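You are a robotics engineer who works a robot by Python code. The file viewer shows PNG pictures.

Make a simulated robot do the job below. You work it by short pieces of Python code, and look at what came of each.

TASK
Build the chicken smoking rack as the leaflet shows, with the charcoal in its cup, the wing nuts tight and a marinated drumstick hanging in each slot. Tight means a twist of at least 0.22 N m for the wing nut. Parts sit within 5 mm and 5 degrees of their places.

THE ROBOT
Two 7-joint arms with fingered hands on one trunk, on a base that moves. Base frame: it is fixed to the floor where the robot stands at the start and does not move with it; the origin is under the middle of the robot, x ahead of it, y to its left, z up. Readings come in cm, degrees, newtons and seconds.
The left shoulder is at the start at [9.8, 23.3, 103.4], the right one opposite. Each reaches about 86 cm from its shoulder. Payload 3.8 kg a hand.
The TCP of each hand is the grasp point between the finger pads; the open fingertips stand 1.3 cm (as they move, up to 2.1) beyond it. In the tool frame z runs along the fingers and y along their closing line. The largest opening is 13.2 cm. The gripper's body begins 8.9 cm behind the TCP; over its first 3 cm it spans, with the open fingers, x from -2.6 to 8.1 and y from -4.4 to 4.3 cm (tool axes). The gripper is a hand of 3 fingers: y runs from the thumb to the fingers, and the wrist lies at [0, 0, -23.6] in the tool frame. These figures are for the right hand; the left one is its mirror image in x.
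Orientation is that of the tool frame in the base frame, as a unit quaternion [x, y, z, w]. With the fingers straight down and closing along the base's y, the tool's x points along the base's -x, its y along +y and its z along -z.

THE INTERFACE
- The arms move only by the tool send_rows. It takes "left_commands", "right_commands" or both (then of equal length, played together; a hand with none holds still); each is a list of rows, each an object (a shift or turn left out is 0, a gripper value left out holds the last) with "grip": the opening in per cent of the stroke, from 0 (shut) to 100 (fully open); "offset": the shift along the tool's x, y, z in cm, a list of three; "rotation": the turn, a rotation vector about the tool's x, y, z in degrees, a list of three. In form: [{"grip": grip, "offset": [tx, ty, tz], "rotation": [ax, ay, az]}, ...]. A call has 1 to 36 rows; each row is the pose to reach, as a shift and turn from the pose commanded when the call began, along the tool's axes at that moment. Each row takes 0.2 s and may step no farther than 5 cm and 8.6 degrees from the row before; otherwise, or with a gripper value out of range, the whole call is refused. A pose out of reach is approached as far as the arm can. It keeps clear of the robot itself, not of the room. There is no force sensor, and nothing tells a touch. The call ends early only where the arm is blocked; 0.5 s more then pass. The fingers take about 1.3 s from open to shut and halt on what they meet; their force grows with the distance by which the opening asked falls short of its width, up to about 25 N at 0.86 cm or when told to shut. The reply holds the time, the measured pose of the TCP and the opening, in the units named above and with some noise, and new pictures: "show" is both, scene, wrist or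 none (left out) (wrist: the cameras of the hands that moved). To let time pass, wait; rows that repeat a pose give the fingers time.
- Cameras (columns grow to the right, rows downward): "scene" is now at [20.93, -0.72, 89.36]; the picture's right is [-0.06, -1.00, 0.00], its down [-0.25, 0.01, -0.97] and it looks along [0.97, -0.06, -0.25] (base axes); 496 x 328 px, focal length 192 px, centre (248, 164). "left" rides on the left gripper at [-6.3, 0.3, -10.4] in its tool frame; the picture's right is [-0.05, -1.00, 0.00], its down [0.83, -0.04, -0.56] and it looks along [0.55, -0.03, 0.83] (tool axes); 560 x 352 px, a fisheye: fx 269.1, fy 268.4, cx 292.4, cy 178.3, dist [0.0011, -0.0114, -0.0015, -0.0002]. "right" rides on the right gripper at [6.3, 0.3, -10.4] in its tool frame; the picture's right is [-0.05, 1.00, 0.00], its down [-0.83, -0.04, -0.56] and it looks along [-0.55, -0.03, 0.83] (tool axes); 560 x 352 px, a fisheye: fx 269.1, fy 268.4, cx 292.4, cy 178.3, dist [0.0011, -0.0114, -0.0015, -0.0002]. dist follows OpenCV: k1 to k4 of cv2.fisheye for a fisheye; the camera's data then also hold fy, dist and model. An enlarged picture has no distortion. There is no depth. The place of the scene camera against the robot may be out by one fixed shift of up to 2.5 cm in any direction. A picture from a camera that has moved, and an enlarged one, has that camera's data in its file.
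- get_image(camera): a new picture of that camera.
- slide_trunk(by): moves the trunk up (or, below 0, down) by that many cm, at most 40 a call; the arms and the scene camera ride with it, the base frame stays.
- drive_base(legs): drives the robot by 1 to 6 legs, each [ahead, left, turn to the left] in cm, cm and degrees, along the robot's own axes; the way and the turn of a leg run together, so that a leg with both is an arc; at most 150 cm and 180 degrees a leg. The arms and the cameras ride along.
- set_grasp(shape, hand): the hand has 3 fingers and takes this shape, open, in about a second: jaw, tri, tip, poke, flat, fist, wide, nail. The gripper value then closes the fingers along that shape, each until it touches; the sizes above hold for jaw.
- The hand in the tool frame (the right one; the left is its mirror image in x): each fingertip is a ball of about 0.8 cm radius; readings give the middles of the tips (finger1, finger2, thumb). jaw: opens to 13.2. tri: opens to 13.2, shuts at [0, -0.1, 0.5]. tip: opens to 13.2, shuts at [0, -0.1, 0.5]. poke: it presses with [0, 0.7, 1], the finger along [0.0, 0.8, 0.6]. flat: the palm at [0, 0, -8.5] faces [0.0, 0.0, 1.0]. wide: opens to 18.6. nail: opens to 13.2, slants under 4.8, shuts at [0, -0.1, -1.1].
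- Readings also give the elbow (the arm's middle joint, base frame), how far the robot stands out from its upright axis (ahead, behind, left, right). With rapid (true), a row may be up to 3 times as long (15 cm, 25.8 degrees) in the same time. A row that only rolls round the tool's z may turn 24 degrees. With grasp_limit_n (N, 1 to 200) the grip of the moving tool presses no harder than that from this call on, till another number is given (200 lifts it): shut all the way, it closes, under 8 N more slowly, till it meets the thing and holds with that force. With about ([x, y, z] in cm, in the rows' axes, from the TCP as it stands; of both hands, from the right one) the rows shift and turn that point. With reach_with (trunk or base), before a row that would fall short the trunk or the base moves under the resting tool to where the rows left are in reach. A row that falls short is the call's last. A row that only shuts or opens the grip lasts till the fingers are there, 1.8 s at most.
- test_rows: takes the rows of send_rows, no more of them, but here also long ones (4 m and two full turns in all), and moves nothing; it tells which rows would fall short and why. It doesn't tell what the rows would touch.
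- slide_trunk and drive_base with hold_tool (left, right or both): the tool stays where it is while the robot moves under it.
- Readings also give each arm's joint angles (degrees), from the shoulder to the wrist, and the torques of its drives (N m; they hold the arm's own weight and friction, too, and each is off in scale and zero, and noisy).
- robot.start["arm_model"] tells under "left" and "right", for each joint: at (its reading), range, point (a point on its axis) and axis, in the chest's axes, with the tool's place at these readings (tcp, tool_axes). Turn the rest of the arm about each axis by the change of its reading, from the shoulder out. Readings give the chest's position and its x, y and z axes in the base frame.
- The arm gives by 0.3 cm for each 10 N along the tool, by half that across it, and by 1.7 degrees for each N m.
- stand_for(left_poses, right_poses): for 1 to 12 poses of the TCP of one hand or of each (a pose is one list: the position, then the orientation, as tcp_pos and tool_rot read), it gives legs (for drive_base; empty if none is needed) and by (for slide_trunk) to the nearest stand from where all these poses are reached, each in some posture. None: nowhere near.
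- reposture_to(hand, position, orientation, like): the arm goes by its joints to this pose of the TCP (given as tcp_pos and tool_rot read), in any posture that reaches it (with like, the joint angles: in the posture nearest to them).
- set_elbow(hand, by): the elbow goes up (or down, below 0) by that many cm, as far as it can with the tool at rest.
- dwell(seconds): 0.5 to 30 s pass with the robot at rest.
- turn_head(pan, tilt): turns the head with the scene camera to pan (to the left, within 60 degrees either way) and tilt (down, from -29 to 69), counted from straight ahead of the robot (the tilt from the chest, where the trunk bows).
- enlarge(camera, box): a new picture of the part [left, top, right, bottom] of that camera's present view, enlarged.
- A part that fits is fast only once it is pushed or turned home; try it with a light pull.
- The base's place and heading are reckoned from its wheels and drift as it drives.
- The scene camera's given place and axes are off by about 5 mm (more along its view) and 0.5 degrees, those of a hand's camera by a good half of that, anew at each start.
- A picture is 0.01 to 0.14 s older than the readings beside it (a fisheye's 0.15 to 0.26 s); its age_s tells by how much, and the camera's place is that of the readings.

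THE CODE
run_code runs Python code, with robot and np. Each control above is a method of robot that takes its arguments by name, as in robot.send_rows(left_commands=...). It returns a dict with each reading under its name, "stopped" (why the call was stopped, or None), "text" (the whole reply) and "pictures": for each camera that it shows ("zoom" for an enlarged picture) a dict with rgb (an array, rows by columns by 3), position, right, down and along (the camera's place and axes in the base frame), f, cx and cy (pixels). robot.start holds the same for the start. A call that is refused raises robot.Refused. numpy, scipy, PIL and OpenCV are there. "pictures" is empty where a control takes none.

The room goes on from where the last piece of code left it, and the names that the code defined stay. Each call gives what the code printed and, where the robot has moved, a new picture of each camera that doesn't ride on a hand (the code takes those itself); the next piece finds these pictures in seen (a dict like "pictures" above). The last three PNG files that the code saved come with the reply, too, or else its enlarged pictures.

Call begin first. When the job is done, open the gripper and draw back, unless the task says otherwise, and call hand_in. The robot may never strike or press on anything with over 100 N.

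Request:
begin()

```text
The code runs in /workdir/runs/start0.
time_s: 0.0
left_tcp_pos: [41.44, 14.76, 104.31]
left_tool_rot: [0.0, 1.0, -0.001, 0.0]
left_grip_width: 13.19
left_shape: jaw
left_fingertips: [[-1.14, 7.49, 0.46], [1.24, 7.34, 0.54], [-0.05, -7.52, 0.48]]
left_joint angles: [129.8, 66.4, -51.4, 109.0, -61.0, 115.2, -8.0]
left_joint torques: [11.99, 2.12, 5.24, -2.8, -0.09, 0.06, 0.19]
left_elbow: [35.06, 40.77, 114.01]
right_tcp_pos: [40.4, -17.67, 104.54]
right_tool_rot: [0.001, 1.0, 0.0, 0.0]
right_grip_width: 13.2
right_shape: jaw
right_fingertips: [[1.17, 7.48, 0.48], [-1.29, 7.4, 0.48], [-0.03, -7.51, 0.35]]
right_joint angles: [129.6, 72.2, -51.0, 111.9, 121.5, -115.2, -10.1]
right_joint torques: [12.1, 1.42, 4.42, -2.11, -0.07, -0.04, 0.01]
right_elbow: [32.94, -43.16, 114.09]
trunk travel left (down, up): [-32.5, 15.7]
robot x, y, heading: [0.04, 0.07, 0.5]
stands out: [50.1, 28.3, 47.6, 50.2]
chest position: [5.05, -0.12, 102.39]
chest axes: [[0.8578, 0.0, -0.514], [0.0, 1.0, 0.0], [0.514, 0.0, 0.8578]]
head pan, tilt: [-3.4, 14.3]
at 0 s; pictures: scene
```

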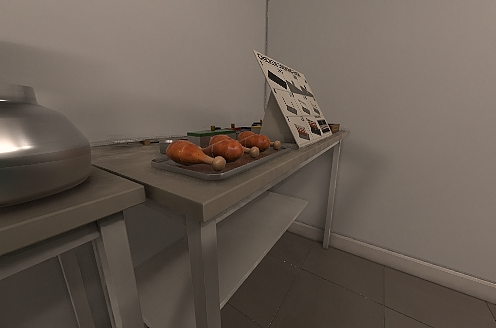

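```python
import json
s=robot.start
for k,v in s.items():
    if k not in('pictures','text'): print(k, v)
print(s['pictures']['scene'].keys())
r=robot.enlarge(camera='scene',box=[230,40,360,160])
r=robot.get_image(camera='left')
from PIL import Image
Image.fromarray(r['pictures']['left']['rgb']).save('l.png')
r=robot.get_image(camera='right')
Image.fromarray(r['pictures']['right']['rgb']).save('r.png')
r=robot.enlarge(camera='scene',box=[130,40,360,190])
Image.fromarray(r['pictures']['zoom']['rgb']).save('z.png')
print({k:v for k,v in r['pictures']['zoom'].items() if k!='rgb'}, r['pictures']['zoom']['rgb'].shape)
```

```text
stopped None
time_s 0.0
left_tcp_pos [41.44, 14.76, 104.31]
left_tool_rot [0.0, 1.0, -0.001, 0.0]
left_grip_width 13.19
left_shape jaw
left_fingertips [[-1.14, 7.49, 0.46], [1.24, 7.34, 0.54], [-0.05, -7.52, 0.48]]
left_joint angles [129.8, 66.4, -51.4, 109.0, -61.0, 115.2, -8.0]
left_joint torques [11.99, 2.12, 5.24, -2.8, -0.09, 0.06, 0.19]
left_elbow [35.06, 40.77, 114.01]
right_tcp_pos [40.4, -17.67, 104.54]
right_tool_rot [0.001, 1.0, 0.0, 0.0]
right_grip_width 13.2
right_shape jaw
right_fingertips [[1.17, 7.48, 0.48], [-1.29, 7.4, 0.48], [-0.03, -7.51, 0.35]]
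right_joint angles [129.6, 72.2, -51.0, 111.9, 121.5, -115.2, -10.1]
right_joint torques [12.1, 1.42, 4.42, -2.11, -0.07, -0.04, 0.01]
right_elbow [32.94, -43.16, 114.09]
trunk travel left (down, up) [-32.5, 15.7]
robot x, y, heading [0.04, 0.07, 0.5]
stands out [50.1, 28.3, 47.6, 50.2]
chest position [5.05, -0.12, 102.39]
chest axes [[0.8578, 0.0, -0.514], [0.0, 1.0, 0.0], [0.514, 0.0, 0.8578]]
head pan, tilt [-3.4, 14.3]
arm_model {'left': {'at': [129.82, 66.37, -51.44, 108.97, -60.99, 115.16, -7.96], 'range': [[-66.0, 170.0], [-23.0, 147.0], [-147.0, 147.0], [2.0, 144.0], [-164.0, 164.0], [-115.0, 115.0], [-172.0, 172.0]], 'point': [[2.0, 17.39, 0.0], [3.57, 23.3, 3.2], [8.42, 29.1, 9.23], [19.92, 40.43, 25.28], [20.32, 32.85, 31.75], [18.07, 14.71, 40.44], [20.9, 14.71, 35.72]], 'axis': [[0.0, -0.9553, -0.2955], [-0.6404, -0.227, 0.7337], [-0.5021, -0.5992, -0.6236], [0.8631, -0.3011, -0.4056], [0.1109, 0.8963, -0.4293], [0.8495, 0.1387, 0.509], [-0.514, 0.0001, 0.8578]], 'slides': [False, False, False, False, False, False, False], 'tcp': [30.22, 14.71, 20.17], 'tool_axes': [[-0.8578, -0.0002, -0.514], [-0.0001, 1.0, -0.0002], [0.514, -0.0001, -0.8578]]}, 'right': {'at': [129.6, 72.21, -50.99, 111.86, 121.49, -115.16, -10.12], 'range': [[-66.0, 170.0], [-23.0, 147.0], [-147.0, 147.0], [2.0, 144.0], [-164.0, 164.0], [-115.0, 115.0], [-172.0, 172.0]], 'point': [[2.0, -17.39, 0.0], [3.57, -23.3, 3.19], [7.84, -29.83, 8.91], [18.08, -43.02, 24.38], [18.61, -35.64, 31.06], [16.96, -17.61, 40.11], [19.79, -17.61, 35.4]], 'axis': [[0.0, -0.9553, 0.2955], [0.6375, -0.2277, -0.7361], [0.4417, -0.6748, 0.5912], [-0.8927, -0.2649, 0.3645], [-0.0815, 0.8906, 0.4475], [0.8442, -0.177, 0.5059], [0.5141, 0.0006, -0.8577]], 'slides': [False, False, False, False, False, False, False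], 'tcp': [29.11, -17.6, 19.84], 'tool_axes': [[-0.8577, 0.0012, -0.5141], [0.0008, 1.0, 0.0011], [0.5141, 0.0006, -0.8577]]}}
dict_keys(['position', 'right', 'down', 'along', 'f', 'cx', 'cy', 'age_s', 'rgb'])
{'position': array([20.93, -0.72, 89.36]), 'right': array([-0.0594, -0.9982,  0.    ]), 'down': array([-0.2461,  0.0146, -0.9691]), 'along': array([ 0.9674, -0.0576, -0.2465]), 'f': 413.3, 'cx': 254.5, 'cy': 269.7, 'age_s': 0.043} (328, 496, 3)
at 0 s; pictures: l.png, r.png, z.png
```

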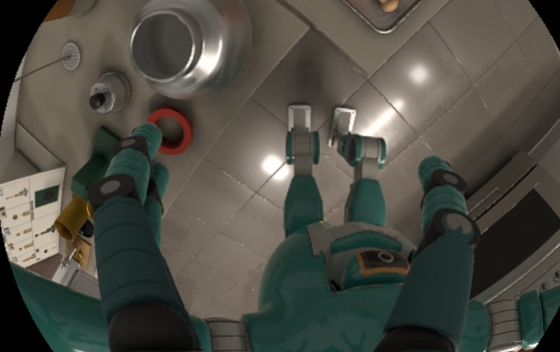

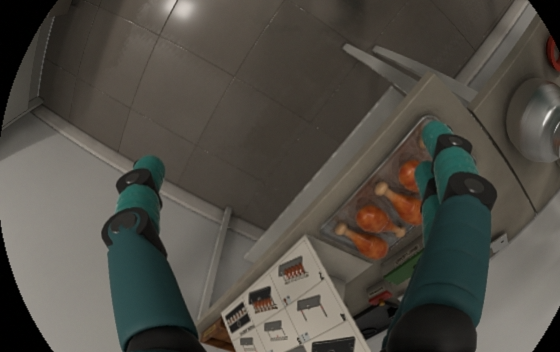

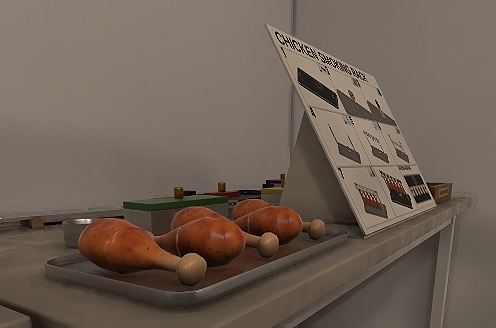

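```python
from PIL import Image
import cv2
def save(p,name,scale=1):
    im=Image.fromarray(p['rgb'] if isinstance(p,dict) else p)
    if scale!=1: im=im.resize((int(im.width*scale),int(im.height*scale)),Image.LANCZOS)
    im.save(name)
r=robot.slide_trunk(by=15)
print(r['text'])
pics=[]
for pan,tilt in [(55,20),(0,20),(-55,20)]:
    r=robot.turn_head(pan=pan,tilt=tilt)
    pics.append(r['pictures']['scene'])
    print({k:v for k,v in pics[-1].items() if k!='rgb'})
save(pics[0],'a.png',2);save(pics[1],'b.png',2);save(pics[2],'c.png',2)
```

```text
time_s: 2.4
left_tcp_pos: [41.56, 14.52, 119.02]
left_tool_rot: [0.0, 1.0, 0.001, -0.003]
left_grip_width: 13.19
left_shape: jaw
left_fingertips: [[-1.14, 7.49, 0.46], [1.24, 7.34, 0.54], [-0.05, -7.52, 0.48]]
left_joint angles: [105.0, 56.4, -52.0, 96.6, -69.8, 115.1, -19.4]
left_joint torques: [13.81, 3.45, 5.78, -1.34, -0.03, 0.19, 0.24]
left_elbow: [29.99, 38.76, 129.31]
right_tcp_pos: [40.56, -17.58, 119.27]
right_tool_rot: [0.0, 1.0, 0.001, -0.004]
right_grip_width: 13.2
right_shape: jaw
right_fingertips: [[1.17, 7.48, 0.48], [-1.29, 7.4, 0.48], [-0.03, -7.51, 0.35]]
right_joint angles: [104.0, 61.9, -51.4, 99.9, 112.4, -115.2, -21.0]
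right_joint torques: [14.39, 3.82, 5.42, -1.25, 0.03, -0.13, 0.0]
right_elbow: [28.46, -41.21, 129.01]
trunk travel left (down, up): [-47.5, 0.7]
robot x, y, heading: [0.05, 0.07, 0.5]
stands out: [50.4, 28.0, 46.1, 48.7]
chest position: [-1.03, -0.01, 117.67]
chest axes: [[0.9876, 0.0, -0.1572], [0.0, 1.0, 0.0], [0.1572, 0.0, 0.9876]]
head pan, tilt: [-3.4, 14.3]
{'position': array([ 19.2 ,   8.58, 106.55]), 'right': array([ 0.7155, -0.6986,  0.    ]), 'down': array([-0.2378, -0.2436, -0.9403]), 'along': array([ 0.6569,  0.6728, -0.3404]), 'f': 191.7, 'cx': 248.0, 'cy': 164.0, 'age_s': 0.045}
{'position': array([2.2810e+01, 2.0000e-02, 1.0655e+02]), 'right': array([ 0.0016, -1.    ,  0.    ]), 'down': array([-3.404e-01, -6.000e-04, -9.403e-01]), 'along': array([ 0.9403,  0.0015, -0.3404]), 'f': 191.7, 'cx': 248.0, 'cy': 164.0, 'age_s': 0.043}
{'position': array([ 19.18,  -8.6 , 106.55]), 'right': array([-0.717 , -0.6971,  0.    ]), 'down': array([-0.2373,  0.2441, -0.9403]), 'along': array([ 0.6554, -0.6742, -0.3404]), 'f': 191.7, 'cx': 248.0, 'cy': 164.0, 'age_s': 0.042}
at 7 s; pictures: scene, a.png, b.png, c.png
```

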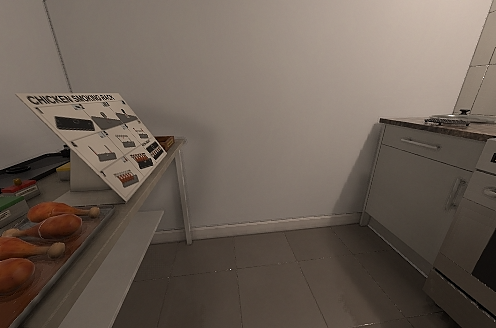

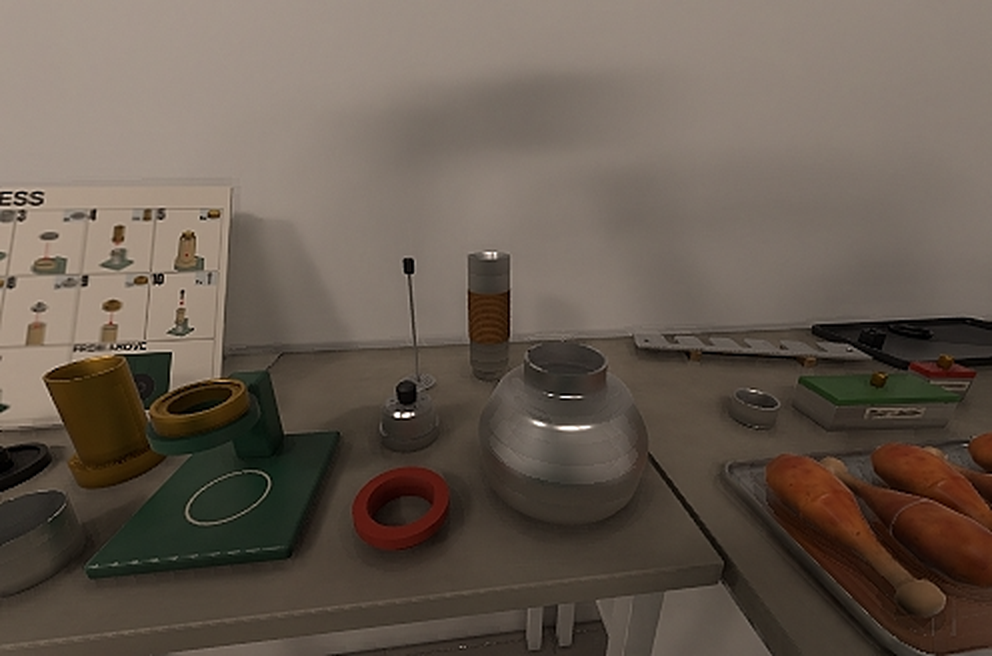

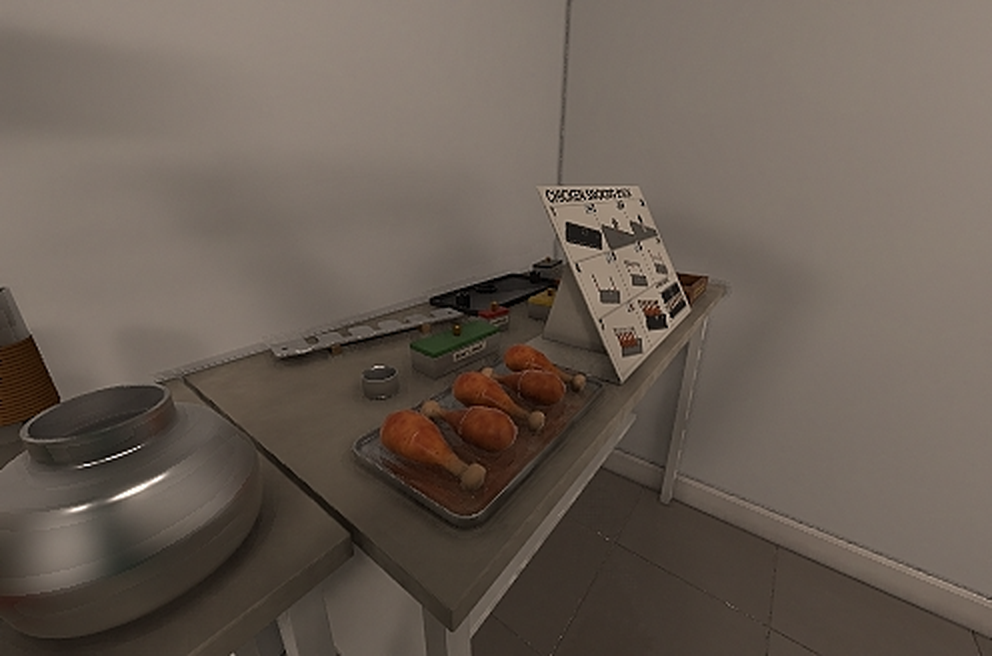

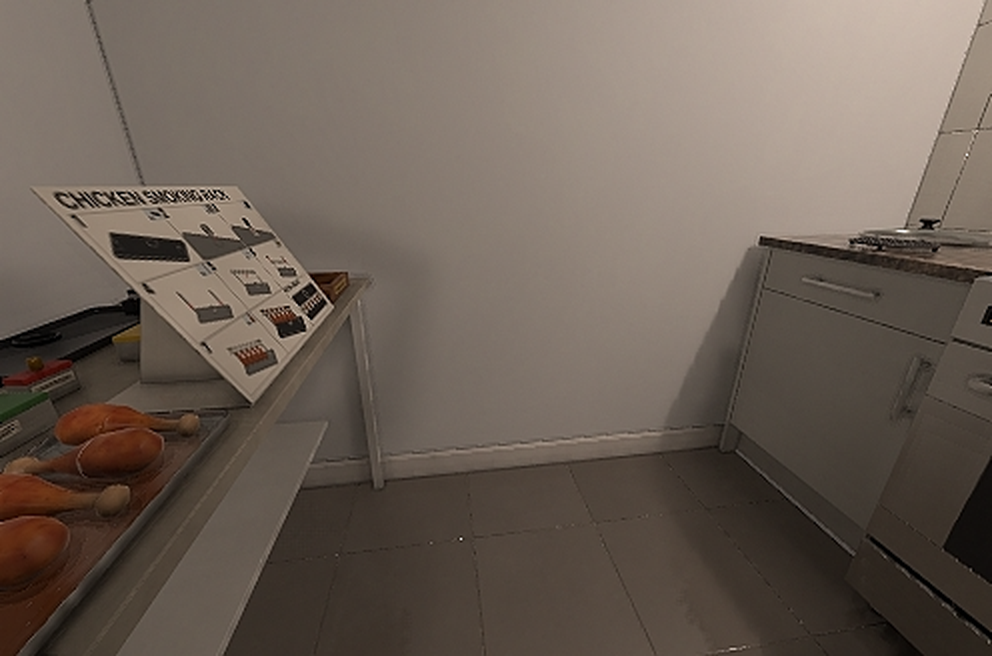

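```python
from scipy.spatial.transform import Rotation as R
np.set_printoptions(precision=2,suppress=True,linewidth=150)
def ray(p,u,v):
    if 'dist' in p and p.get('dist') is not None:
        K=np.array([[p['f'],0,p['cx']],[0,p.get('fy',p['f']),p['cy']],[0,0,1.]])
        x=(u-p['cx'])/p['f']; y=(v-p['cy'])/p.get('fy',p['f'])
        td=np.hypot(x,y); k=p['dist']; th=td
        for _ in range(20):
            th=td/(1+k[0]*th**2+k[1]*th**4+k[2]*th**6+k[3]*th**8)
        if td<1e-9: c=np.array([0,0,1.])
        else: c=np.array([x/td*np.sin(th),y/td*np.sin(th),np.cos(th)])
    else:
        c=np.array([(u-p['cx'])/p['f'],(v-p['cy'])/p['f'],1.])
    d=c[0]*np.array(p['right'])+c[1]*np.array(p['down'])+c[2]*np.array(p['along'])
    return np.array(p['position'],float), d/np.linalg.norm(d)
def proj(p,X):
    X=np.asarray(X,float)
    d=X-np.array(p['position'])
    c=np.stack([d@np.array(p['right']),d@np.array(p['down']),d@np.array(p['along'])],-1)
    if 'dist' in p and p.get('dist') is not None:
        rr=np.hypot(c[...,0],c[...,1])+1e-12; th=np.arctan2(rr,c[...,2]); k=p['dist']
        td=th*(1+k[0]*th**2+k[1]*th**4+k[2]*th**6+k[3]*th**8)
        return np.stack([p['cx']+p['f']*td*c[...,0]/rr,p['cy']+p.get('fy',p['f'])*td*c[...,1]/rr],-1)
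    return np.stack([p['cx']+p['f']*c[...,0]/c[...,2],p['cy']+p['f']*c[...,1]/c[...,2]],-1)
def onz(p,u,v,z):
    o,d=ray(p,u,v); return o+d*(z-o[2])/d[2]
def tri(obs):
    A=np.zeros((3,3));b=np.zeros(3);rs=[]
    for p,u,v in obs:
        o,d=ray(p,u,v);M=np.eye(3)-np.outer(d,d);A+=M;b+=M@o;rs.append((o,M))
    X=np.linalg.solve(A,b)
    return X,[round(float(np.linalg.norm(M@(X-o))),2) for o,M in rs]
p0=robot.start['pictures']['scene']
print(tri([(p0,203,206),(pics[1],226,306)]))
print(tri([(p0,349,131),(pics[1],364,142),(pics[2],185,139)]))
print(tri([(p0,144,185),(pics[1],175,270),(pics[0],361,282)]))
for uv in [(226,306),(364,142),(92,188)]: print(onz(pics[1],*uv,78))
print(onz(pics[2],185,139,78))
print(onz(pics[2],189,244,0),onz(pics[2],190,240,0),onz(pics[2],362,224,0),onz(pics[2],426,292,0))
r=robot.get_image(camera='right');print({k:v for k,v in r['pictures']['right'].items() if k!='rgb'})
```

```text
(array([40.69,  3.07, 79.59]), [0.04, 0.04])
(array([131.03, -66.58,  80.47]), [0.1, 0.41, 0.36])
(array([45.77, 11.7 , 80.33]), [0.03, 0.05, 0.05])
[41.75  3.21 78.  ]
[143.2 -74.1  78. ]
[78.67 50.82 78.  ]
[140.05 -71.13  78.  ]
[132.16 -60.62   0.  ] [135.45 -63.36  -0.  ] [  45.16 -178.55    0.  ] [   0.6  -136.09    0.  ]
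{'position': array([ 34.1 , -17.35, 130.08]), 'right': array([0.05, 1.  , 0.  ]), 'down': array([ 0.83, -0.04,  0.55]), 'along': array([ 0.55, -0.03, -0.83]), 'f': 269.1, 'cx': 292.4, 'cy': 178.3, 'fy': 268.4, 'dist': array([ 0.  , -0.01, -0.  , -0.  ]), 'model': 'fisheye', 'age_s': 0.2}
at 7 s; pictures: none, as the robot has not moved
```

```python
r=robot.turn_head(pan=0,tilt=20)
r=robot.drive_base(legs=[[-14,-22,0],[0,0,51.8],[0,-80,0]])
print(r['text'])
save(r['pictures']['scene'],'a.png',2)
```

```text
time_s: 20.2
left_tcp_pos: [61.5, -29.15, 119.28]
left_tool_rot: [-0.429, 0.903, 0.001, -0.001]
left_grip_width: 13.19
left_shape: jaw
left_fingertips: [[-1.14, 7.49, 0.46], [1.24, 7.34, 0.54], [-0.05, -7.52, 0.48]]
left_joint angles: [105.1, 56.5, -51.9, 96.6, -69.8, 115.2, -19.4]
left_joint torques: [13.78, 2.9, 5.98, -1.98, -0.1, 0.08, 0.16]
left_elbow: [35.96, -22.56, 129.62]
right_tcp_pos: [85.84, -50.61, 119.55]
right_tool_rot: [-0.429, 0.903, 0.0, -0.002]
right_grip_width: 13.2
right_shape: jaw
right_fingertips: [[1.17, 7.48, 0.48], [-1.29, 7.4, 0.48], [-0.03, -7.51, 0.35]]
right_joint angles: [104.2, 62.0, -51.3, 100.0, 112.4, -115.2, -20.8]
right_joint torques: [14.33, 3.34, 4.84, -1.5, -0.03, -0.04, 0.03]
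right_elbow: [96.79, -74.8, 129.46]
trunk travel left (down, up): [-47.5, 0.7]
robot x, y, heading: [47.13, -70.65, 50.9]
stands out: [50.2, 28.0, 46.0, 48.7]
chest position: [46.1, -71.4, 117.93]
chest axes: [[0.6234, 0.7664, -0.1552], [-0.7757, 0.6311, 0.0006], [0.0984, 0.12, 0.9879]]
head pan, tilt: [-0.1, 19.9]
at 20 s; pictures: scene, a.png
```

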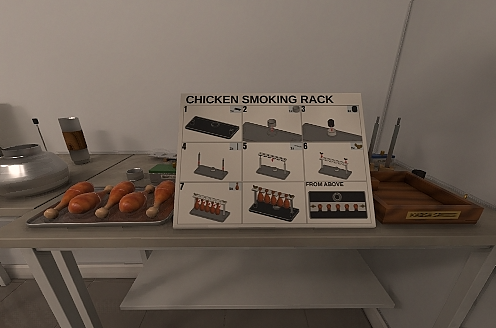

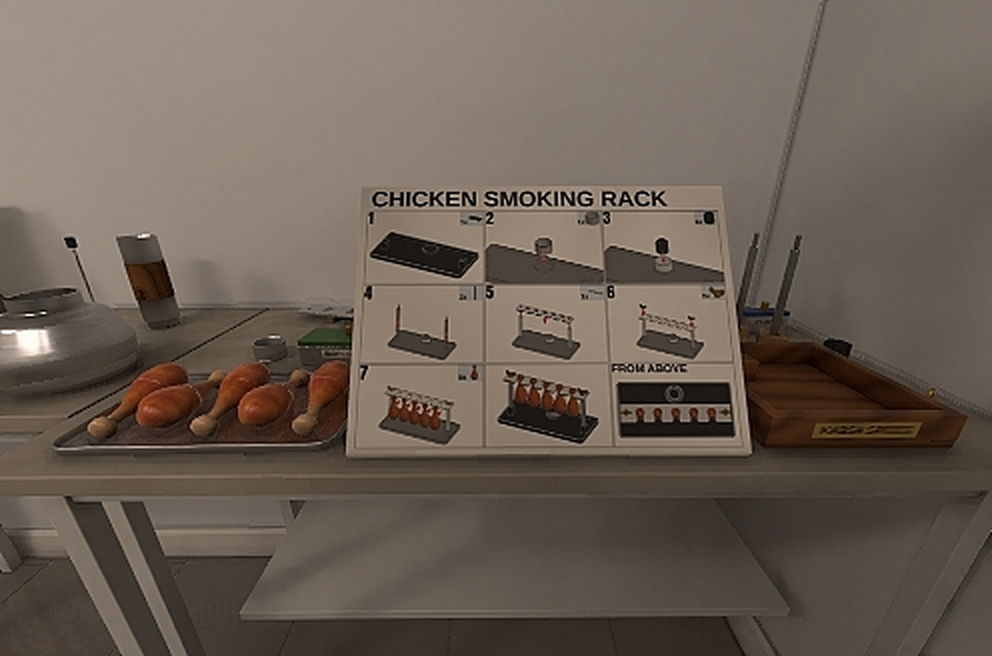

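```python
def zoom(cam,box,name=None,scale=1):
    r=robot.enlarge(camera=cam,box=[int(b) for b in box]); p=r['pictures']['zoom']
    if name: save(p,name,scale)
    return p
rows=[]
for j,(y0,y1) in enumerate([(102,146),(138,184),(178,228)]):
    ims=[]
    for x0,x1 in [(176,246),(238,308),(300,372)]:
        p=zoom('scene',[x0,y0,x1,y1]); ims.append(cv2.resize(p['rgb'],(620,410),interpolation=cv2.INTER_CUBIC))
    save(np.hstack(ims),f'row{j}.png')
```

```text
at 20 s; pictures: row0.png, row1.png, row2.png
```

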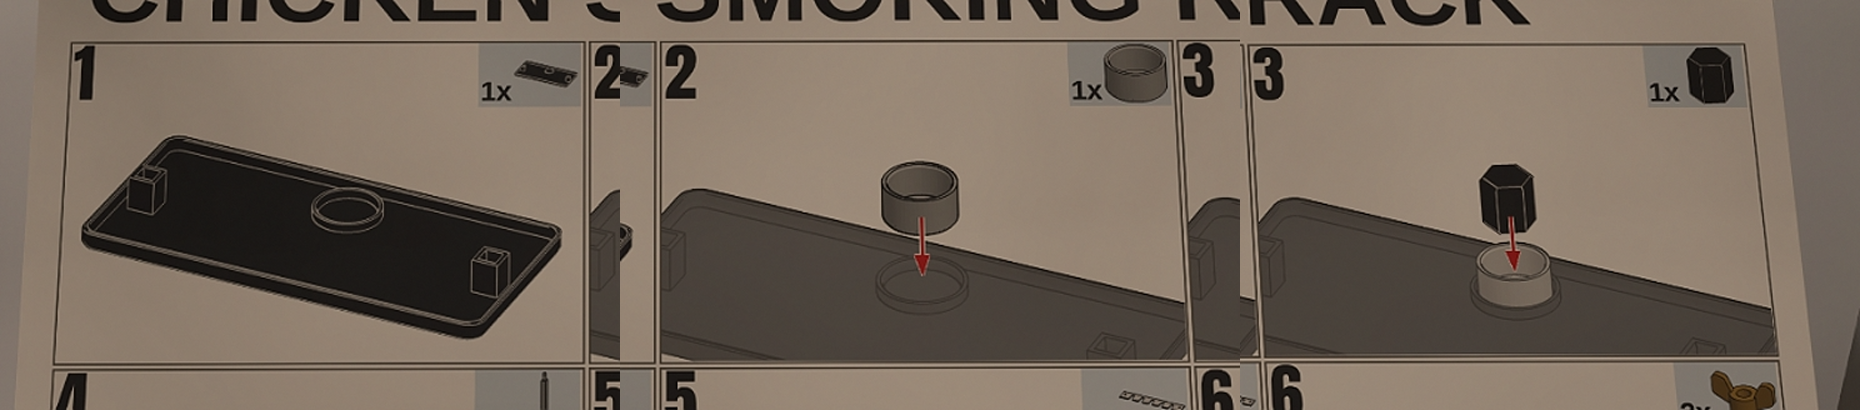

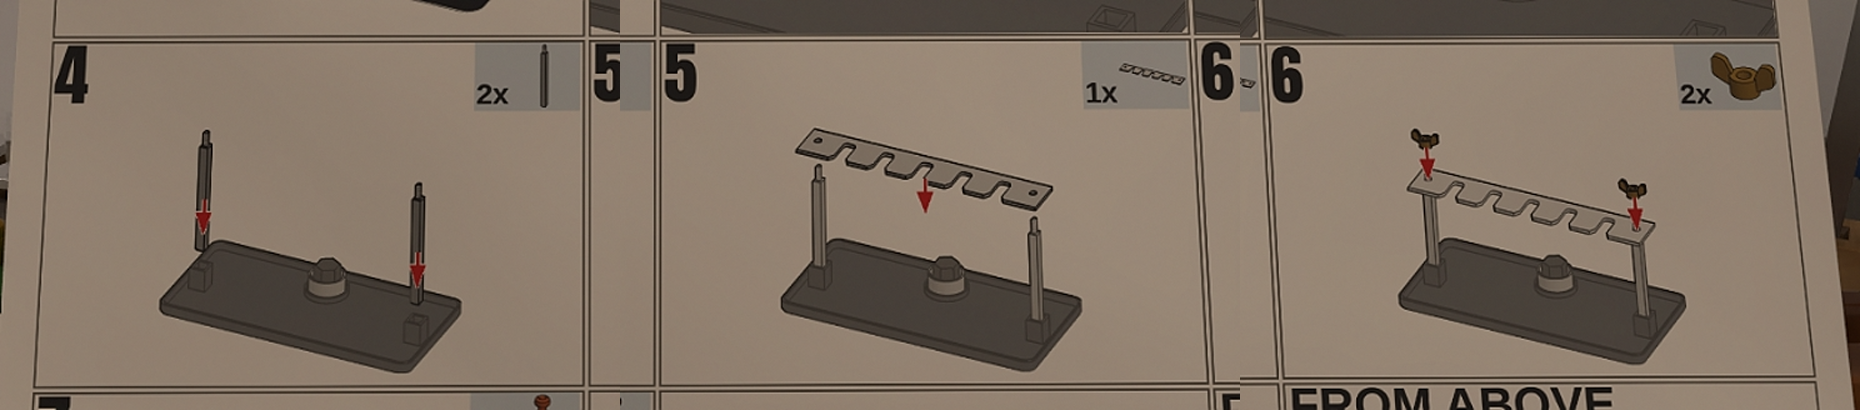

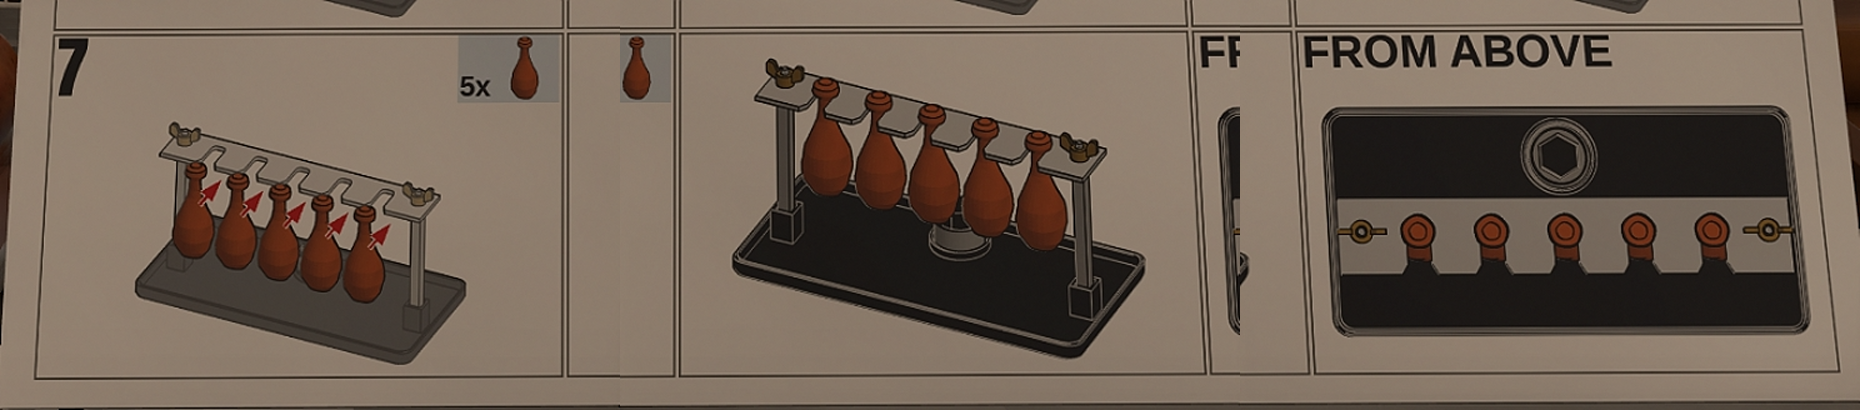

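```python
def img(cam,name=None,scale=2):
    r=robot.get_image(camera=cam); p=r['pictures'][cam]
    if name: save(p,name,scale)
    return p
pr=img('right','a.png'); pl=img('left','b.png')
ps=img('scene')
print(onz(ps,0,239,80),onz(ps,250,237,80),onz(ps,490,237,80))
r=robot.get_image(camera='scene'); print(r.keys())
```

```text
[42.72  1.22 80.  ] [ 80.99 -29.3   80.  ] [117.82 -59.36  80.  ]
dict_keys(['stopped', 'text', 'taken', 'pictures'])
at 20 s; pictures: a.png, b.png
```

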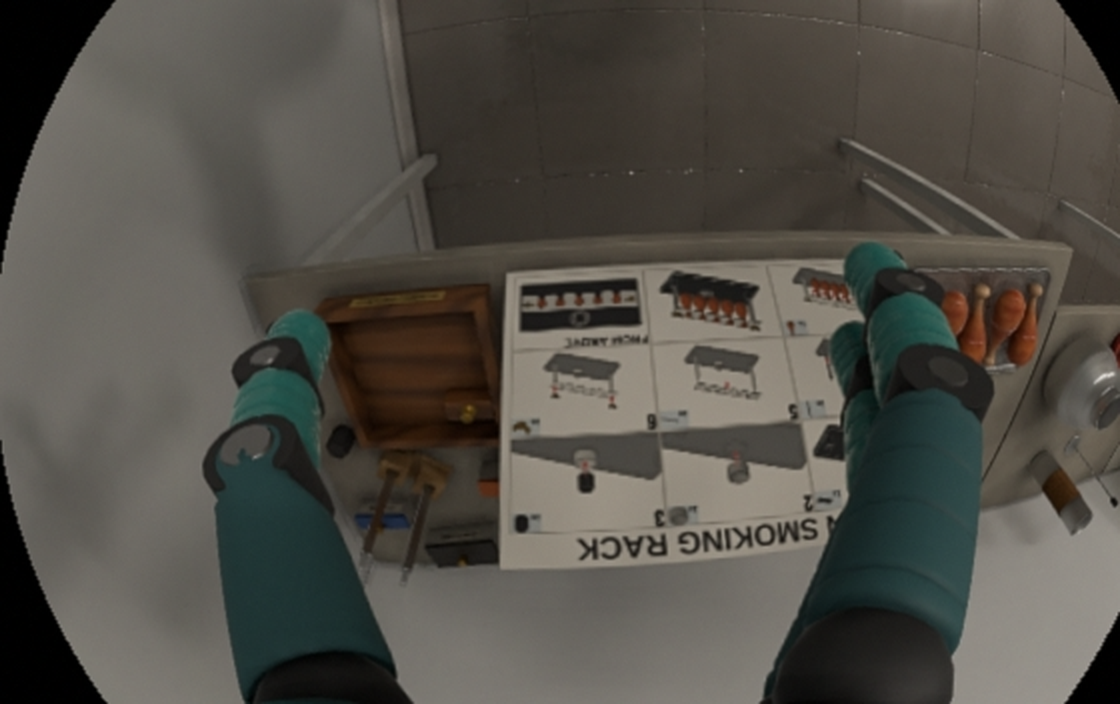

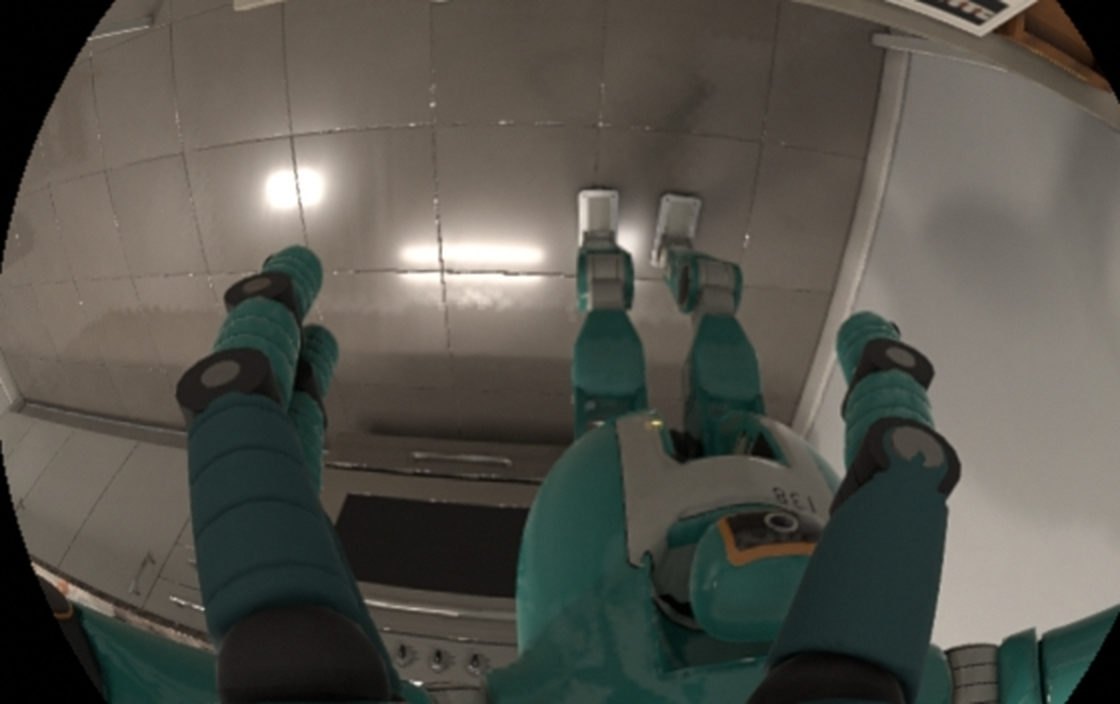

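```python
TH=np.radians(51.1); OW=np.array([41.0,2.6,0.]); RW=R.from_euler('z',TH)
def toW(X): return RW.inv().apply(np.asarray(X,float)-OW)
def fromW(X): return RW.apply(np.asarray(X,float))+OW
def picW(p):
    q=dict(p); q['position']=toW(p['position'])
    for k in('right','down','along'): q[k]=RW.inv().apply(np.array(p[k],float))
    return q
ST={}
def upd(r):
    for k,v in r.items():
        if k not in('pictures','text','stopped'): ST[k]=v
    if r.get('stopped'): print('STOPPED:',r['stopped'])
    return r
def pose(h):
    return toW(ST[h+'_tcp_pos']), RW.inv()*R.from_quat(ST[h+'_tool_rot'])
def img(cam,name=None,scale=2):
    r=robot.get_image(camera=cam); p=picW(r['pictures'][cam])
    if name: save(p,name,scale)
    return p
def zoom(cam,box,name=None,scale=1):
    r=robot.enlarge(camera=cam,box=[int(b) for b in box]); p=picW(r['pictures']['zoom'])
    if name: save(p,name,scale)
    return p
def status(hs=('left','right')):
    x,y,hd=ST['robot x, y, heading']
    print('t',ST['time_s'],'base',toW([x,y,0])[:2],round(hd-np.degrees(TH),1),'chest',toW(ST['chest position']),'trunk',ST['trunk travel left (down, up)'])
    for h in hs:
        P,Q=pose(h); M=Q.as_matrix()
        print(h,P,'x',M[:,0],'y',M[:,1],'z',M[:,2],'w',ST[h+'_grip_width'],ST[h+'_shape'])
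        print('   q',ST[h+'_joint angles'],'elbow',toW(ST[h+'_elbow']),'tq',ST[h+'_joint torques'])
DOWN=R.from_quat([0,1,0,0])
def ori(yaw=0,pitch=0,roll=0):
    # roll about tool z first, then pitch fingers forward (+x), then yaw about the vertical
    return R.from_euler('z',yaw,degrees=True)*R.from_euler('y',-pitch,degrees=True)*R.from_euler('z',roll,degrees=True)*DOWN
def mkrows(P0,Q0,wps,step=3.0,astep=7.0,grip=None):
    rows=[];Pa,Qa=P0,Q0
    for P,Q in wps:
        P=np.asarray(P,float); Q=Qa if Q is None else Q
        rv=(Qa.inv()*Q).as_rotvec()
        n=max(1,int(np.ceil(max(np.linalg.norm(P-Pa)/step,np.degrees(np.linalg.norm(rv))/astep)-1e-6)))
        for i in range(1,n+1):
            rows.append((Pa+(P-Pa)*i/n,Qa*R.from_rotvec(rv*i/n)))
        Pa,Qa=P,Q
    return rows
def rel(P0,Q0,rows,grip=None):
    out=[]
    for P,Q in rows:
        d={'offset':[float(v) for v in Q0.inv().apply(P-P0)],'rotation':[float(v) for v in np.degrees((Q0.inv()*Q).as_rotvec())]}
        if grip is not None: d['grip']=float(grip)
        out.append(d)
    return out
def test(h,wps):
    P0,Q0=pose(h)
    rr=robot.test_rows(**{h+'_commands':rel(P0,Q0,[(np.asarray(P,float),Q) for P,Q in wps])})
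    print(rr['text']); return rr
upd(robot.dwell(seconds=0.5)); status()
rr=test('right',[([0,-62,125],ori(0,20)),([10,-62,125],ori(0,20)),([20,-62,125],ori(0,20))])
print(rr.keys())
```

```text
t 20.7 base [-53.15 -50.74] -0.2 chest [-54.39 -50.37 117.93] trunk [-47.5, 0.7]
left [-11.89 -35.97 119.31] x [-1.  0.  0.] y [0. 1. 0.] z [-0.  0. -1.] w 13.19 jaw
   q [105.1, 56.5, -51.9, 96.6, -69.8, 115.2, -19.4] elbow [-23.23 -11.74 129.45] tq [14.02, 2.66, 5.73, -1.67, -0.11, 0.12, 0.18]
right [-13.24 -68.24 119.56] x [-1.  0.  0.] y [0. 1. 0.] z [-0.  0. -1.] w 13.2 jaw
   q [104.2, 62.0, -51.3, 100.0, 112.4, -115.2, -20.8] elbow [-25.2  -92.02 129.46] tq [14.17, 3.23, 4.64, -1.79, -0.01, -0.06, 0.0]
right hand would fall short: row 3 (row 3: the arm is stretched; short by 7.5 cm and 0.0 degrees; no clear posture reaches the last pose from here; it does with the base 20.0 cm ahead and 0.0 to the left; it does with the tool turned by [23.0, -19.0, 0.0] degrees about the base axes; with reach_with the robot looks for a place from which the rows are in reach)
right fingertips at the last pose, as now bent (base frame): [[95.5, -16.8, 124.2], [96.9, -15.0, 125.0], [107.8, -25.3, 124.7]]
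dict_keys(['stopped', 'text', 'right hand would fall short', 'right fingertips at the last pose, as now bent (base frame)', 'pictures'])
at 21 s; pictures: scene
```

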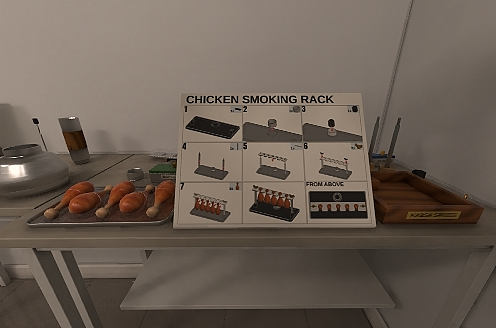

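```python
psW=picW(ps) if abs(ps['along'][1])>0.3 else ps
prW=picW(pr) if abs(pr['along'][1])>0.3 else pr
print('BR',tri([(psW,376,227),(prW,253,136)]))
print('TR',tri([(psW,361,93),(prW,250,284)]))
print('BL',onz(psW,174,228,80))
print('post tops',tri([(psW,378,117),(prW,202,291)]),tri([(psW,399,118),(prW,182,290)]))
CMD={}
def cmdpose(h):
    return CMD[h] if h in CMD else pose(h)
def go(h,wps,step=3.0,astep=7.0,grip=None,hold=0,quiet=True,**kw):
    P0,Q0=cmdpose(h)
    rows=mkrows(P0,Q0,wps,step,astep)
    rows+= [rows[-1]]*hold
    r=None
    while rows:
        ch,rows=rows[:36],rows[36:]
        r=upd(robot.send_rows(**{h+'_commands':rel(P0,Q0,ch,grip)},**kw))
        P0,Q0=ch[-1]; CMD[h]=(P0,Q0)
        extra=[k for k in r if k not in KEYS]
        if r['stopped'] or extra:
            print('EXTRA',{k:r[k] for k in extra}); 
            if r['stopped'] or any('short' in k for k in extra):
                CMD.pop(h); break
    P,Q=pose(h)
    if not quiet or np.linalg.norm(P-P0)>0.35:
        print(h,'at',P,'err',P-P0,'ang',np.degrees((Q*Q0.inv()).as_rotvec()),'w',ST[h+'_grip_width'])
    return r
def drive(legs,**kw):
    r=upd(robot.drive_base(legs=legs,**kw)); CMD.clear(); return r
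def trunk(by,**kw):
    r=upd(robot.slide_trunk(by=by,**kw)); CMD.clear(); return r
KEYS=set(ST.keys())|{'pictures','text','stopped'}
r=drive([[20,0,0]]); status()
```

```text
BR (array([  2.46, -77.25,  80.7 ]), [0.17, 0.17])
TR (array([ 15.11, -76.31, 106.81]), [0.16, 0.16])
BL [  3.11 -35.1   80.  ]
post tops (array([ 28.18, -89.98, 100.19]), [0.05, 0.05]) (array([ 27.66, -95.18, 100.2 ]), [0.62, 0.62])
t 22.9 base [-33.94 -50.63] -0.3 chest [-35.04 -50.36 117.9 ] trunk [-47.5, 0.7]
left [  7.6  -35.92 119.23] x [-1.  0.  0.] y [0. 1. 0.] z [-0.  0. -1.] w 13.19 jaw
   q [105.1, 56.5, -51.9, 96.6, -69.8, 115.2, -19.4] elbow [ -3.32 -12.13 129.32] tq [12.85, 2.94, 5.56, -1.73, -0.13, -0.04, 0.14]
right [  6.26 -68.24 119.61] x [-1.  0.  0.] y [0. 1. 0.] z [-0.  0. -1.] w 13.2 jaw
   q [104.2, 62.0, -51.3, 100.0, 112.4, -115.2, -20.8] elbow [ -5.99 -91.75 129.43] tq [13.63, 3.37, 4.54, -1.38, -0.16, 0.04, -0.02]
at 23 s; pictures: scene
```

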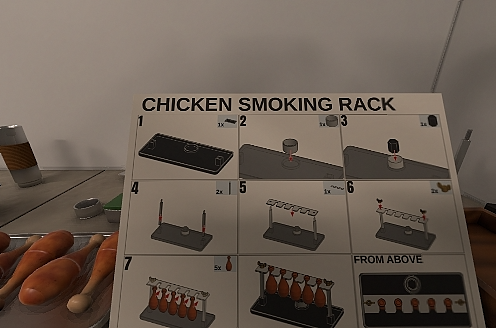

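```python
r=go('right',[([14,-66,125],ori(0,0)),([27,-62,124],ori(0,0))],quiet=False)
status(['right'])
v1=img('right','a.png')
```

```text
EXTRA {'right hand out of reach, approached as far as the arm can': 'row 8 (row 8: joint 6 at its end (1 is at the shoulder); short by 0.7 cm and 0.0 degrees)', "right joints allow a turn about the tool's z of": [240.0, -100.0]}
right at [ 23.85 -63.   124.29] err [-3.15 -1.    0.29] ang [-0.15 -0.05 -0.02] w 13.2
t 25.1 base [-33.92 -50.63] -0.3 chest [-34.99 -50.46 117.78] trunk [-47.5, 0.7]
right [ 23.85 -63.   124.29] x [-1.  0. -0.] y [ 0.  1. -0.] z [ 0. -0. -1.] w 13.2 jaw
   q [126.6, 23.2, -86.8, 12.4, 108.7, -114.4, -71.9] elbow [ -2.57 -68.59 134.46] tq [18.62, 5.73, 0.25, -1.06, -0.15, 0.01, 0.06]
at 25 s; pictures: scene, a.png
```

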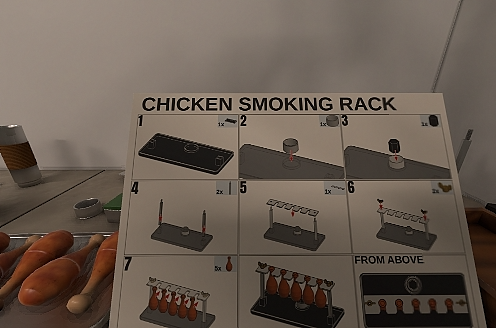

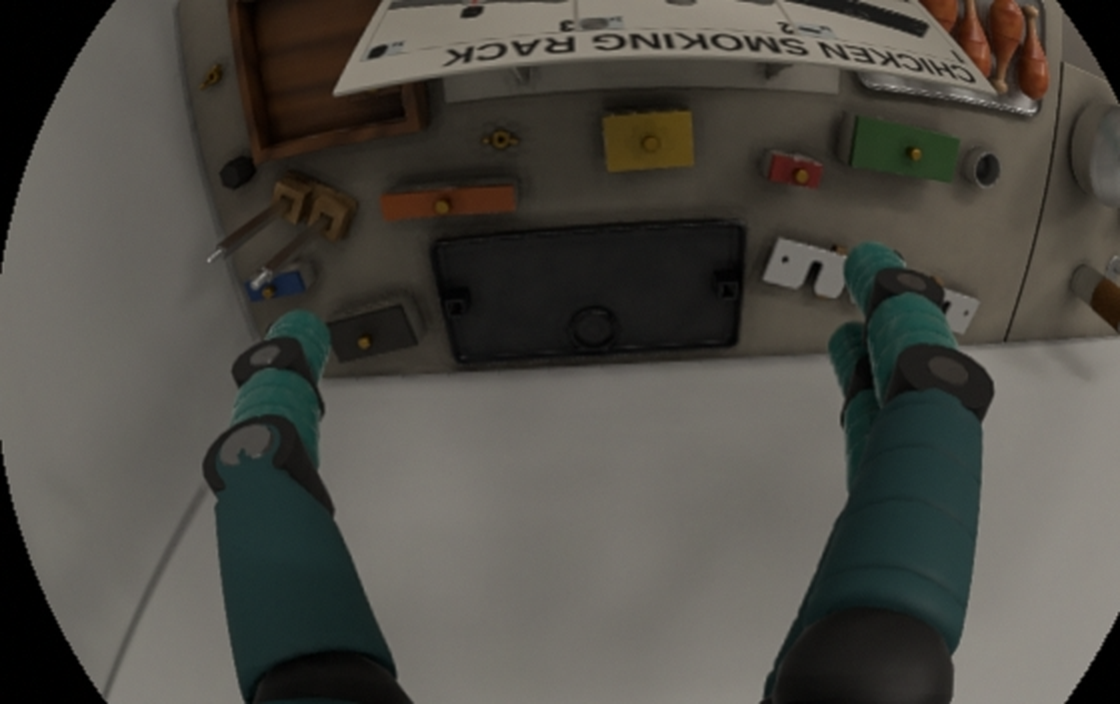

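```python
def ortho(ps,xr,yr,z,s=10,grid=5):
    # picture with +x up, +y left
    H=int((xr[1]-xr[0])*s);Wd=int((yr[1]-yr[0])*s)
    xs=xr[1]-(np.arange(H)+.5)/s; ys=yr[1]-(np.arange(Wd)+.5)/s
    X=np.stack([np.repeat(xs[:,None],Wd,1),np.repeat(ys[None],H,0),np.full((H,Wd),z)],-1)
    out=np.zeros((H,Wd,3),np.uint8)
    for p in ps:
        uv=proj(p,X).astype(np.float32); h,w=p['rgb'].shape[:2]
        m=(uv[...,0]>=0)&(uv[...,0]<w-1)&(uv[...,1]>=0)&(uv[...,1]<h-1)&((X-p['position'])@p['along']>0)
        im=cv2.remap(p['rgb'],uv[...,0]-0.5,uv[...,1]-0.5,cv2.INTER_CUBIC)
        out[m]=im[m]
    out=(255*(out/255.)**0.7).astype(np.uint8)
    if grid:
        ov=out.copy()
        for x in np.arange(np.ceil(xr[0]/grid)*grid,xr[1],grid):
            v=int((xr[1]-x)*s); cv2.line(ov,(0,v),(Wd,v),(0,255,255),1)
        for y in np.arange(np.ceil(yr[0]/grid)*grid,yr[1],grid):
            u=int((yr[1]-y)*s); cv2.line(ov,(u,0),(u,H),(0,255,255),1)
        out=cv2.addWeighted(ov,0.25,out,0.75,0)
        for x in np.arange(np.ceil(xr[0]/grid)*grid,xr[1],grid):
            cv2.putText(out,f'{x:g}',(2,int((xr[1]-x)*s)-2),0,0.4,(255,255,0),1)
        for y in np.arange(np.ceil(yr[0]/grid)*grid,yr[1],grid):
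            cv2.putText(out,f'{y:g}',(int((yr[1]-y)*s)+2,10),0,0.4,(255,255,0),1)
    return out
tiles=[]
for x0 in (80,190,300,410):
    for y0 in (0,95):
        tiles.append(zoom('right',[x0,y0,x0+145,y0+100]))
print({k:v for k,v in tiles[0].items() if k!='rgb'},tiles[0]['rgb'].shape)
save(ortho([v1]+tiles,(0,60),(-120,5),80,s=14),'a.png')
```

```text
{'position': array([ 17.4 , -62.75, 134.65]), 'right': array([ 0.06,  1.  , -0.  ]), 'down': array([ 0.83, -0.04,  0.56]), 'along': array([ 0.55, -0.03, -0.83]), 'f': 527.8, 'cx': 699.0, 'cy': 655.1, 'age_s': 0.178} (560, 560, 3)
at 25 s; pictures: a.png
```

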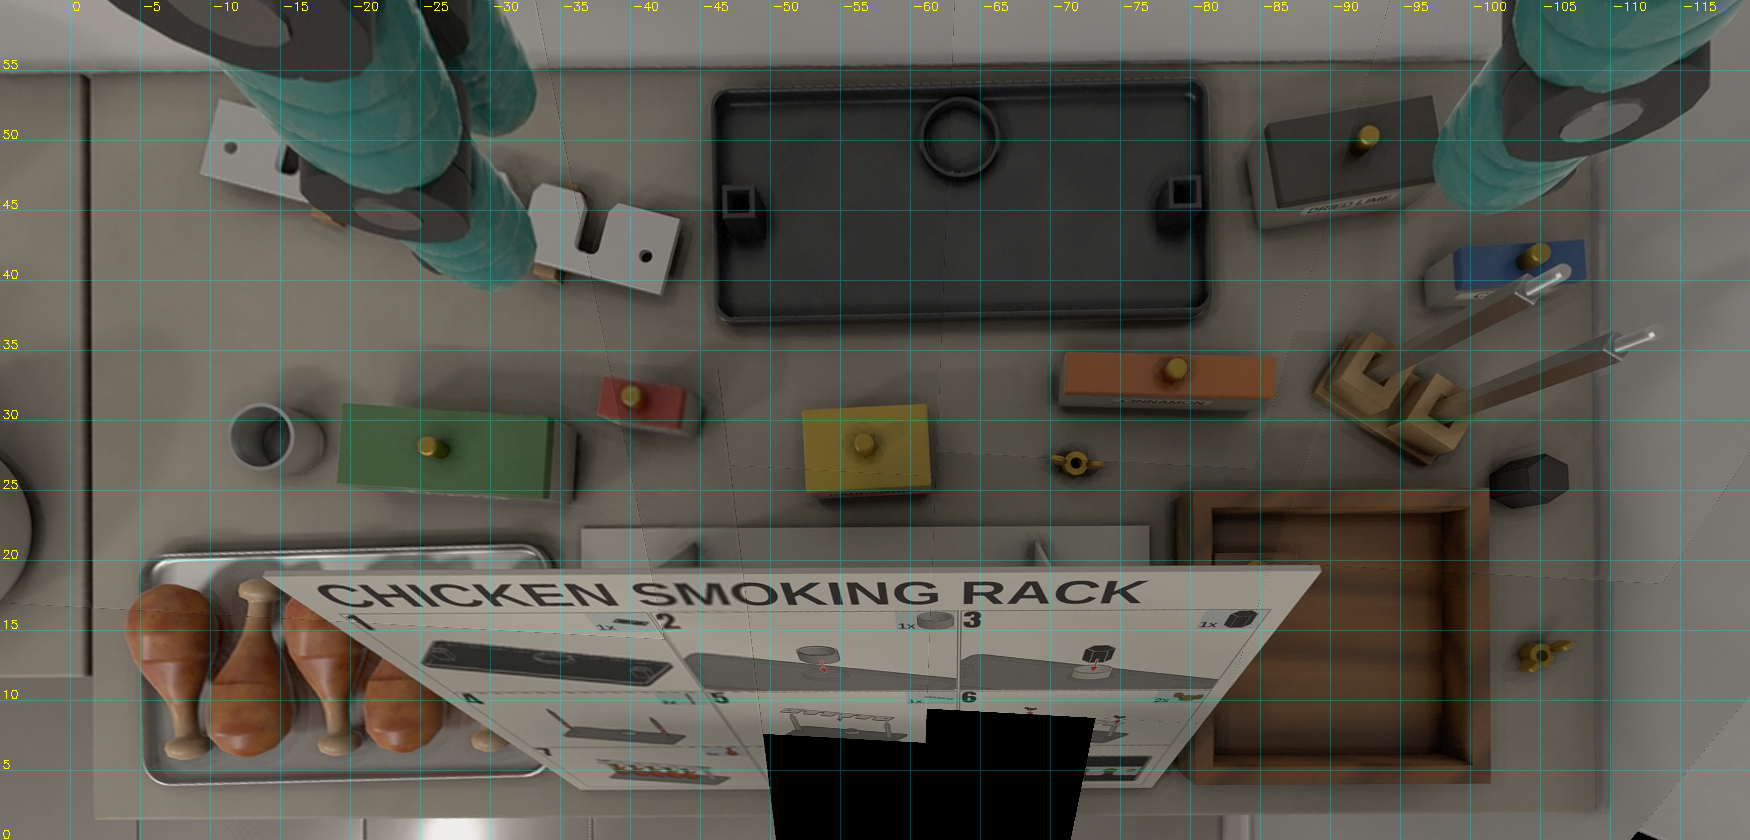

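```python
AM=robot.start['arm_model']
def chestW():
    C=toW(ST['chest position']); A=RW.inv().as_matrix()@np.array(ST['chest axes']).T
    u,_,vt=np.linalg.svd(A); return C,u@vt
def rotm(a,t):
    K=np.array([[0,-a[2],a[1]],[a[2],0,-a[0]],[-a[1],a[0],0]])
    return np.eye(3)+np.sin(t)*K+(1-np.cos(t))*K@K
def fk(h,q,ch=None):
    m=AM[h]; C,A=ch if ch is not None else chestW()
    Rm=A.copy(); t=C.copy(); pts=[];axs=[]
    for i in range(7):
        a=np.array(m['axis'][i]);a=a/np.linalg.norm(a);p=np.array(m['point'][i])
        pts.append(Rm@p+t);axs.append(Rm@a)
        Ri=rotm(a,np.radians(q[i]-m['at'][i]))
        t=t+Rm@(p-Ri@p); Rm=Rm@Ri
    return Rm@np.array(m['tcp'])+t, Rm@np.array(m['tool_axes']).T, np.array(pts),np.array(axs)
for h in('left','right'):
    P,M,pts,axs=fk(h,ST[h+'_joint angles']); print(P,pose(h)[0]); print(M); print(pts)
print(ST['stands out'])
r=robot.stand_for(right_poses=[list(fromW([45,-78.5,100]))+list((RW*ori(0,0)).as_quat())]); print(r['text'])
r=robot.stand_for(right_poses=[list(fromW([45,-48.5,100]))+list((RW*ori(0,0)).as_quat())]); print(r['text'])
r=robot.stand_for(right_poses=[list(fromW([13,-104.5,81]))+list((RW*ori(0,0)).as_quat())]); print(r['text'])
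```

```text
[  7.64 -35.98 119.28] [  7.62 -36.   119.29]
[[-1.    0.01 -0.  ]
 [ 0.01  1.    0.  ]
 [ 0.    0.   -1.  ]]
[[-32.93 -33.08 117.47]
 [-30.57 -26.96 119.59]
 [-22.84 -21.71 122.11]
 [ -3.64 -11.86 129.34]
 [  1.67 -18.69 134.31]
 [  7.67 -36.   142.91]
 [  7.67 -35.99 137.41]]
[ 23.76 -63.09 124.25] [ 23.85 -63.   124.29]
[[-1.  0. -0.]
 [ 0.  1. -0.]
 [ 0. -0. -1.]]
[[-33.1  -67.86 117.47]
 [-31.03 -73.81 120.29]
 [-22.5  -73.12 124.8 ]
 [ -2.51 -68.62 134.73]
 [  6.22 -68.75 139.53]
 [ 23.76 -63.08 147.88]
 [ 23.76 -63.09 142.39]]
[62.4, 28.0, 46.1, 30.3]
legs: [[30.0, 0.0, 0.0]]
by: 0.0
legs: [[30.0, 7.5, 0.0]]
by: 0.0
legs: []
by: -10.0
at 25 s; pictures: scene
```

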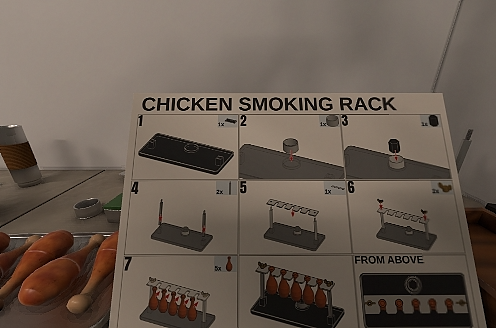

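```python
from scipy.optimize import least_squares
def ik(h,P,Q,q0,ch=None,wreg=0.002):
    lo,hi=np.array(AM[h]['range']).T; Mt=Q.as_matrix(); P=np.asarray(P,float)
    ch=ch or chestW()
    def f(q):
        p,M,_,_=fk(h,q,ch)
        return np.r_[p-P,0.5*np.degrees(R.from_matrix(M@Mt.T).as_rotvec()),wreg*(q-q0)]
    s=least_squares(f,np.clip(q0,lo+1.1,hi-1.1),bounds=(lo+1,hi-1))
    return s.x,np.linalg.norm(s.fun[:6])
b1=img('left','a.png')
r=go('left',[([-8,-15,119],ori(0,0)),([-8,-5,115],ori(0,0))],quiet=False)
b2=img('left','b.png')
status(['left'])
```

```text
EXTRA {"left joints allow a turn about the tool's z of": [100.0, -260.0]}
left at [ -7.98  -4.91 115.05] err [0.02 0.09 0.05] ang [ 0.05  0.1  -0.28] w 13.19
t 28.3 base [-33.93 -50.63] -0.3 chest [-34.94 -50.48 117.75] trunk [-47.5, 0.7]
left [ -7.98  -4.91 115.05] x [-1.  0.  0.] y [0. 1. 0.] z [-0.  0. -1.] w 13.19 jaw
   q [92.3, 123.9, -61.7, 117.8, -60.7, 103.3, -69.2] elbow [-35.53   3.02 130.55] tq [2.37, 1.51, 5.48, -2.55, -0.14, 0.16, 0.2]
at 28 s; pictures: scene, a.png, b.png
```

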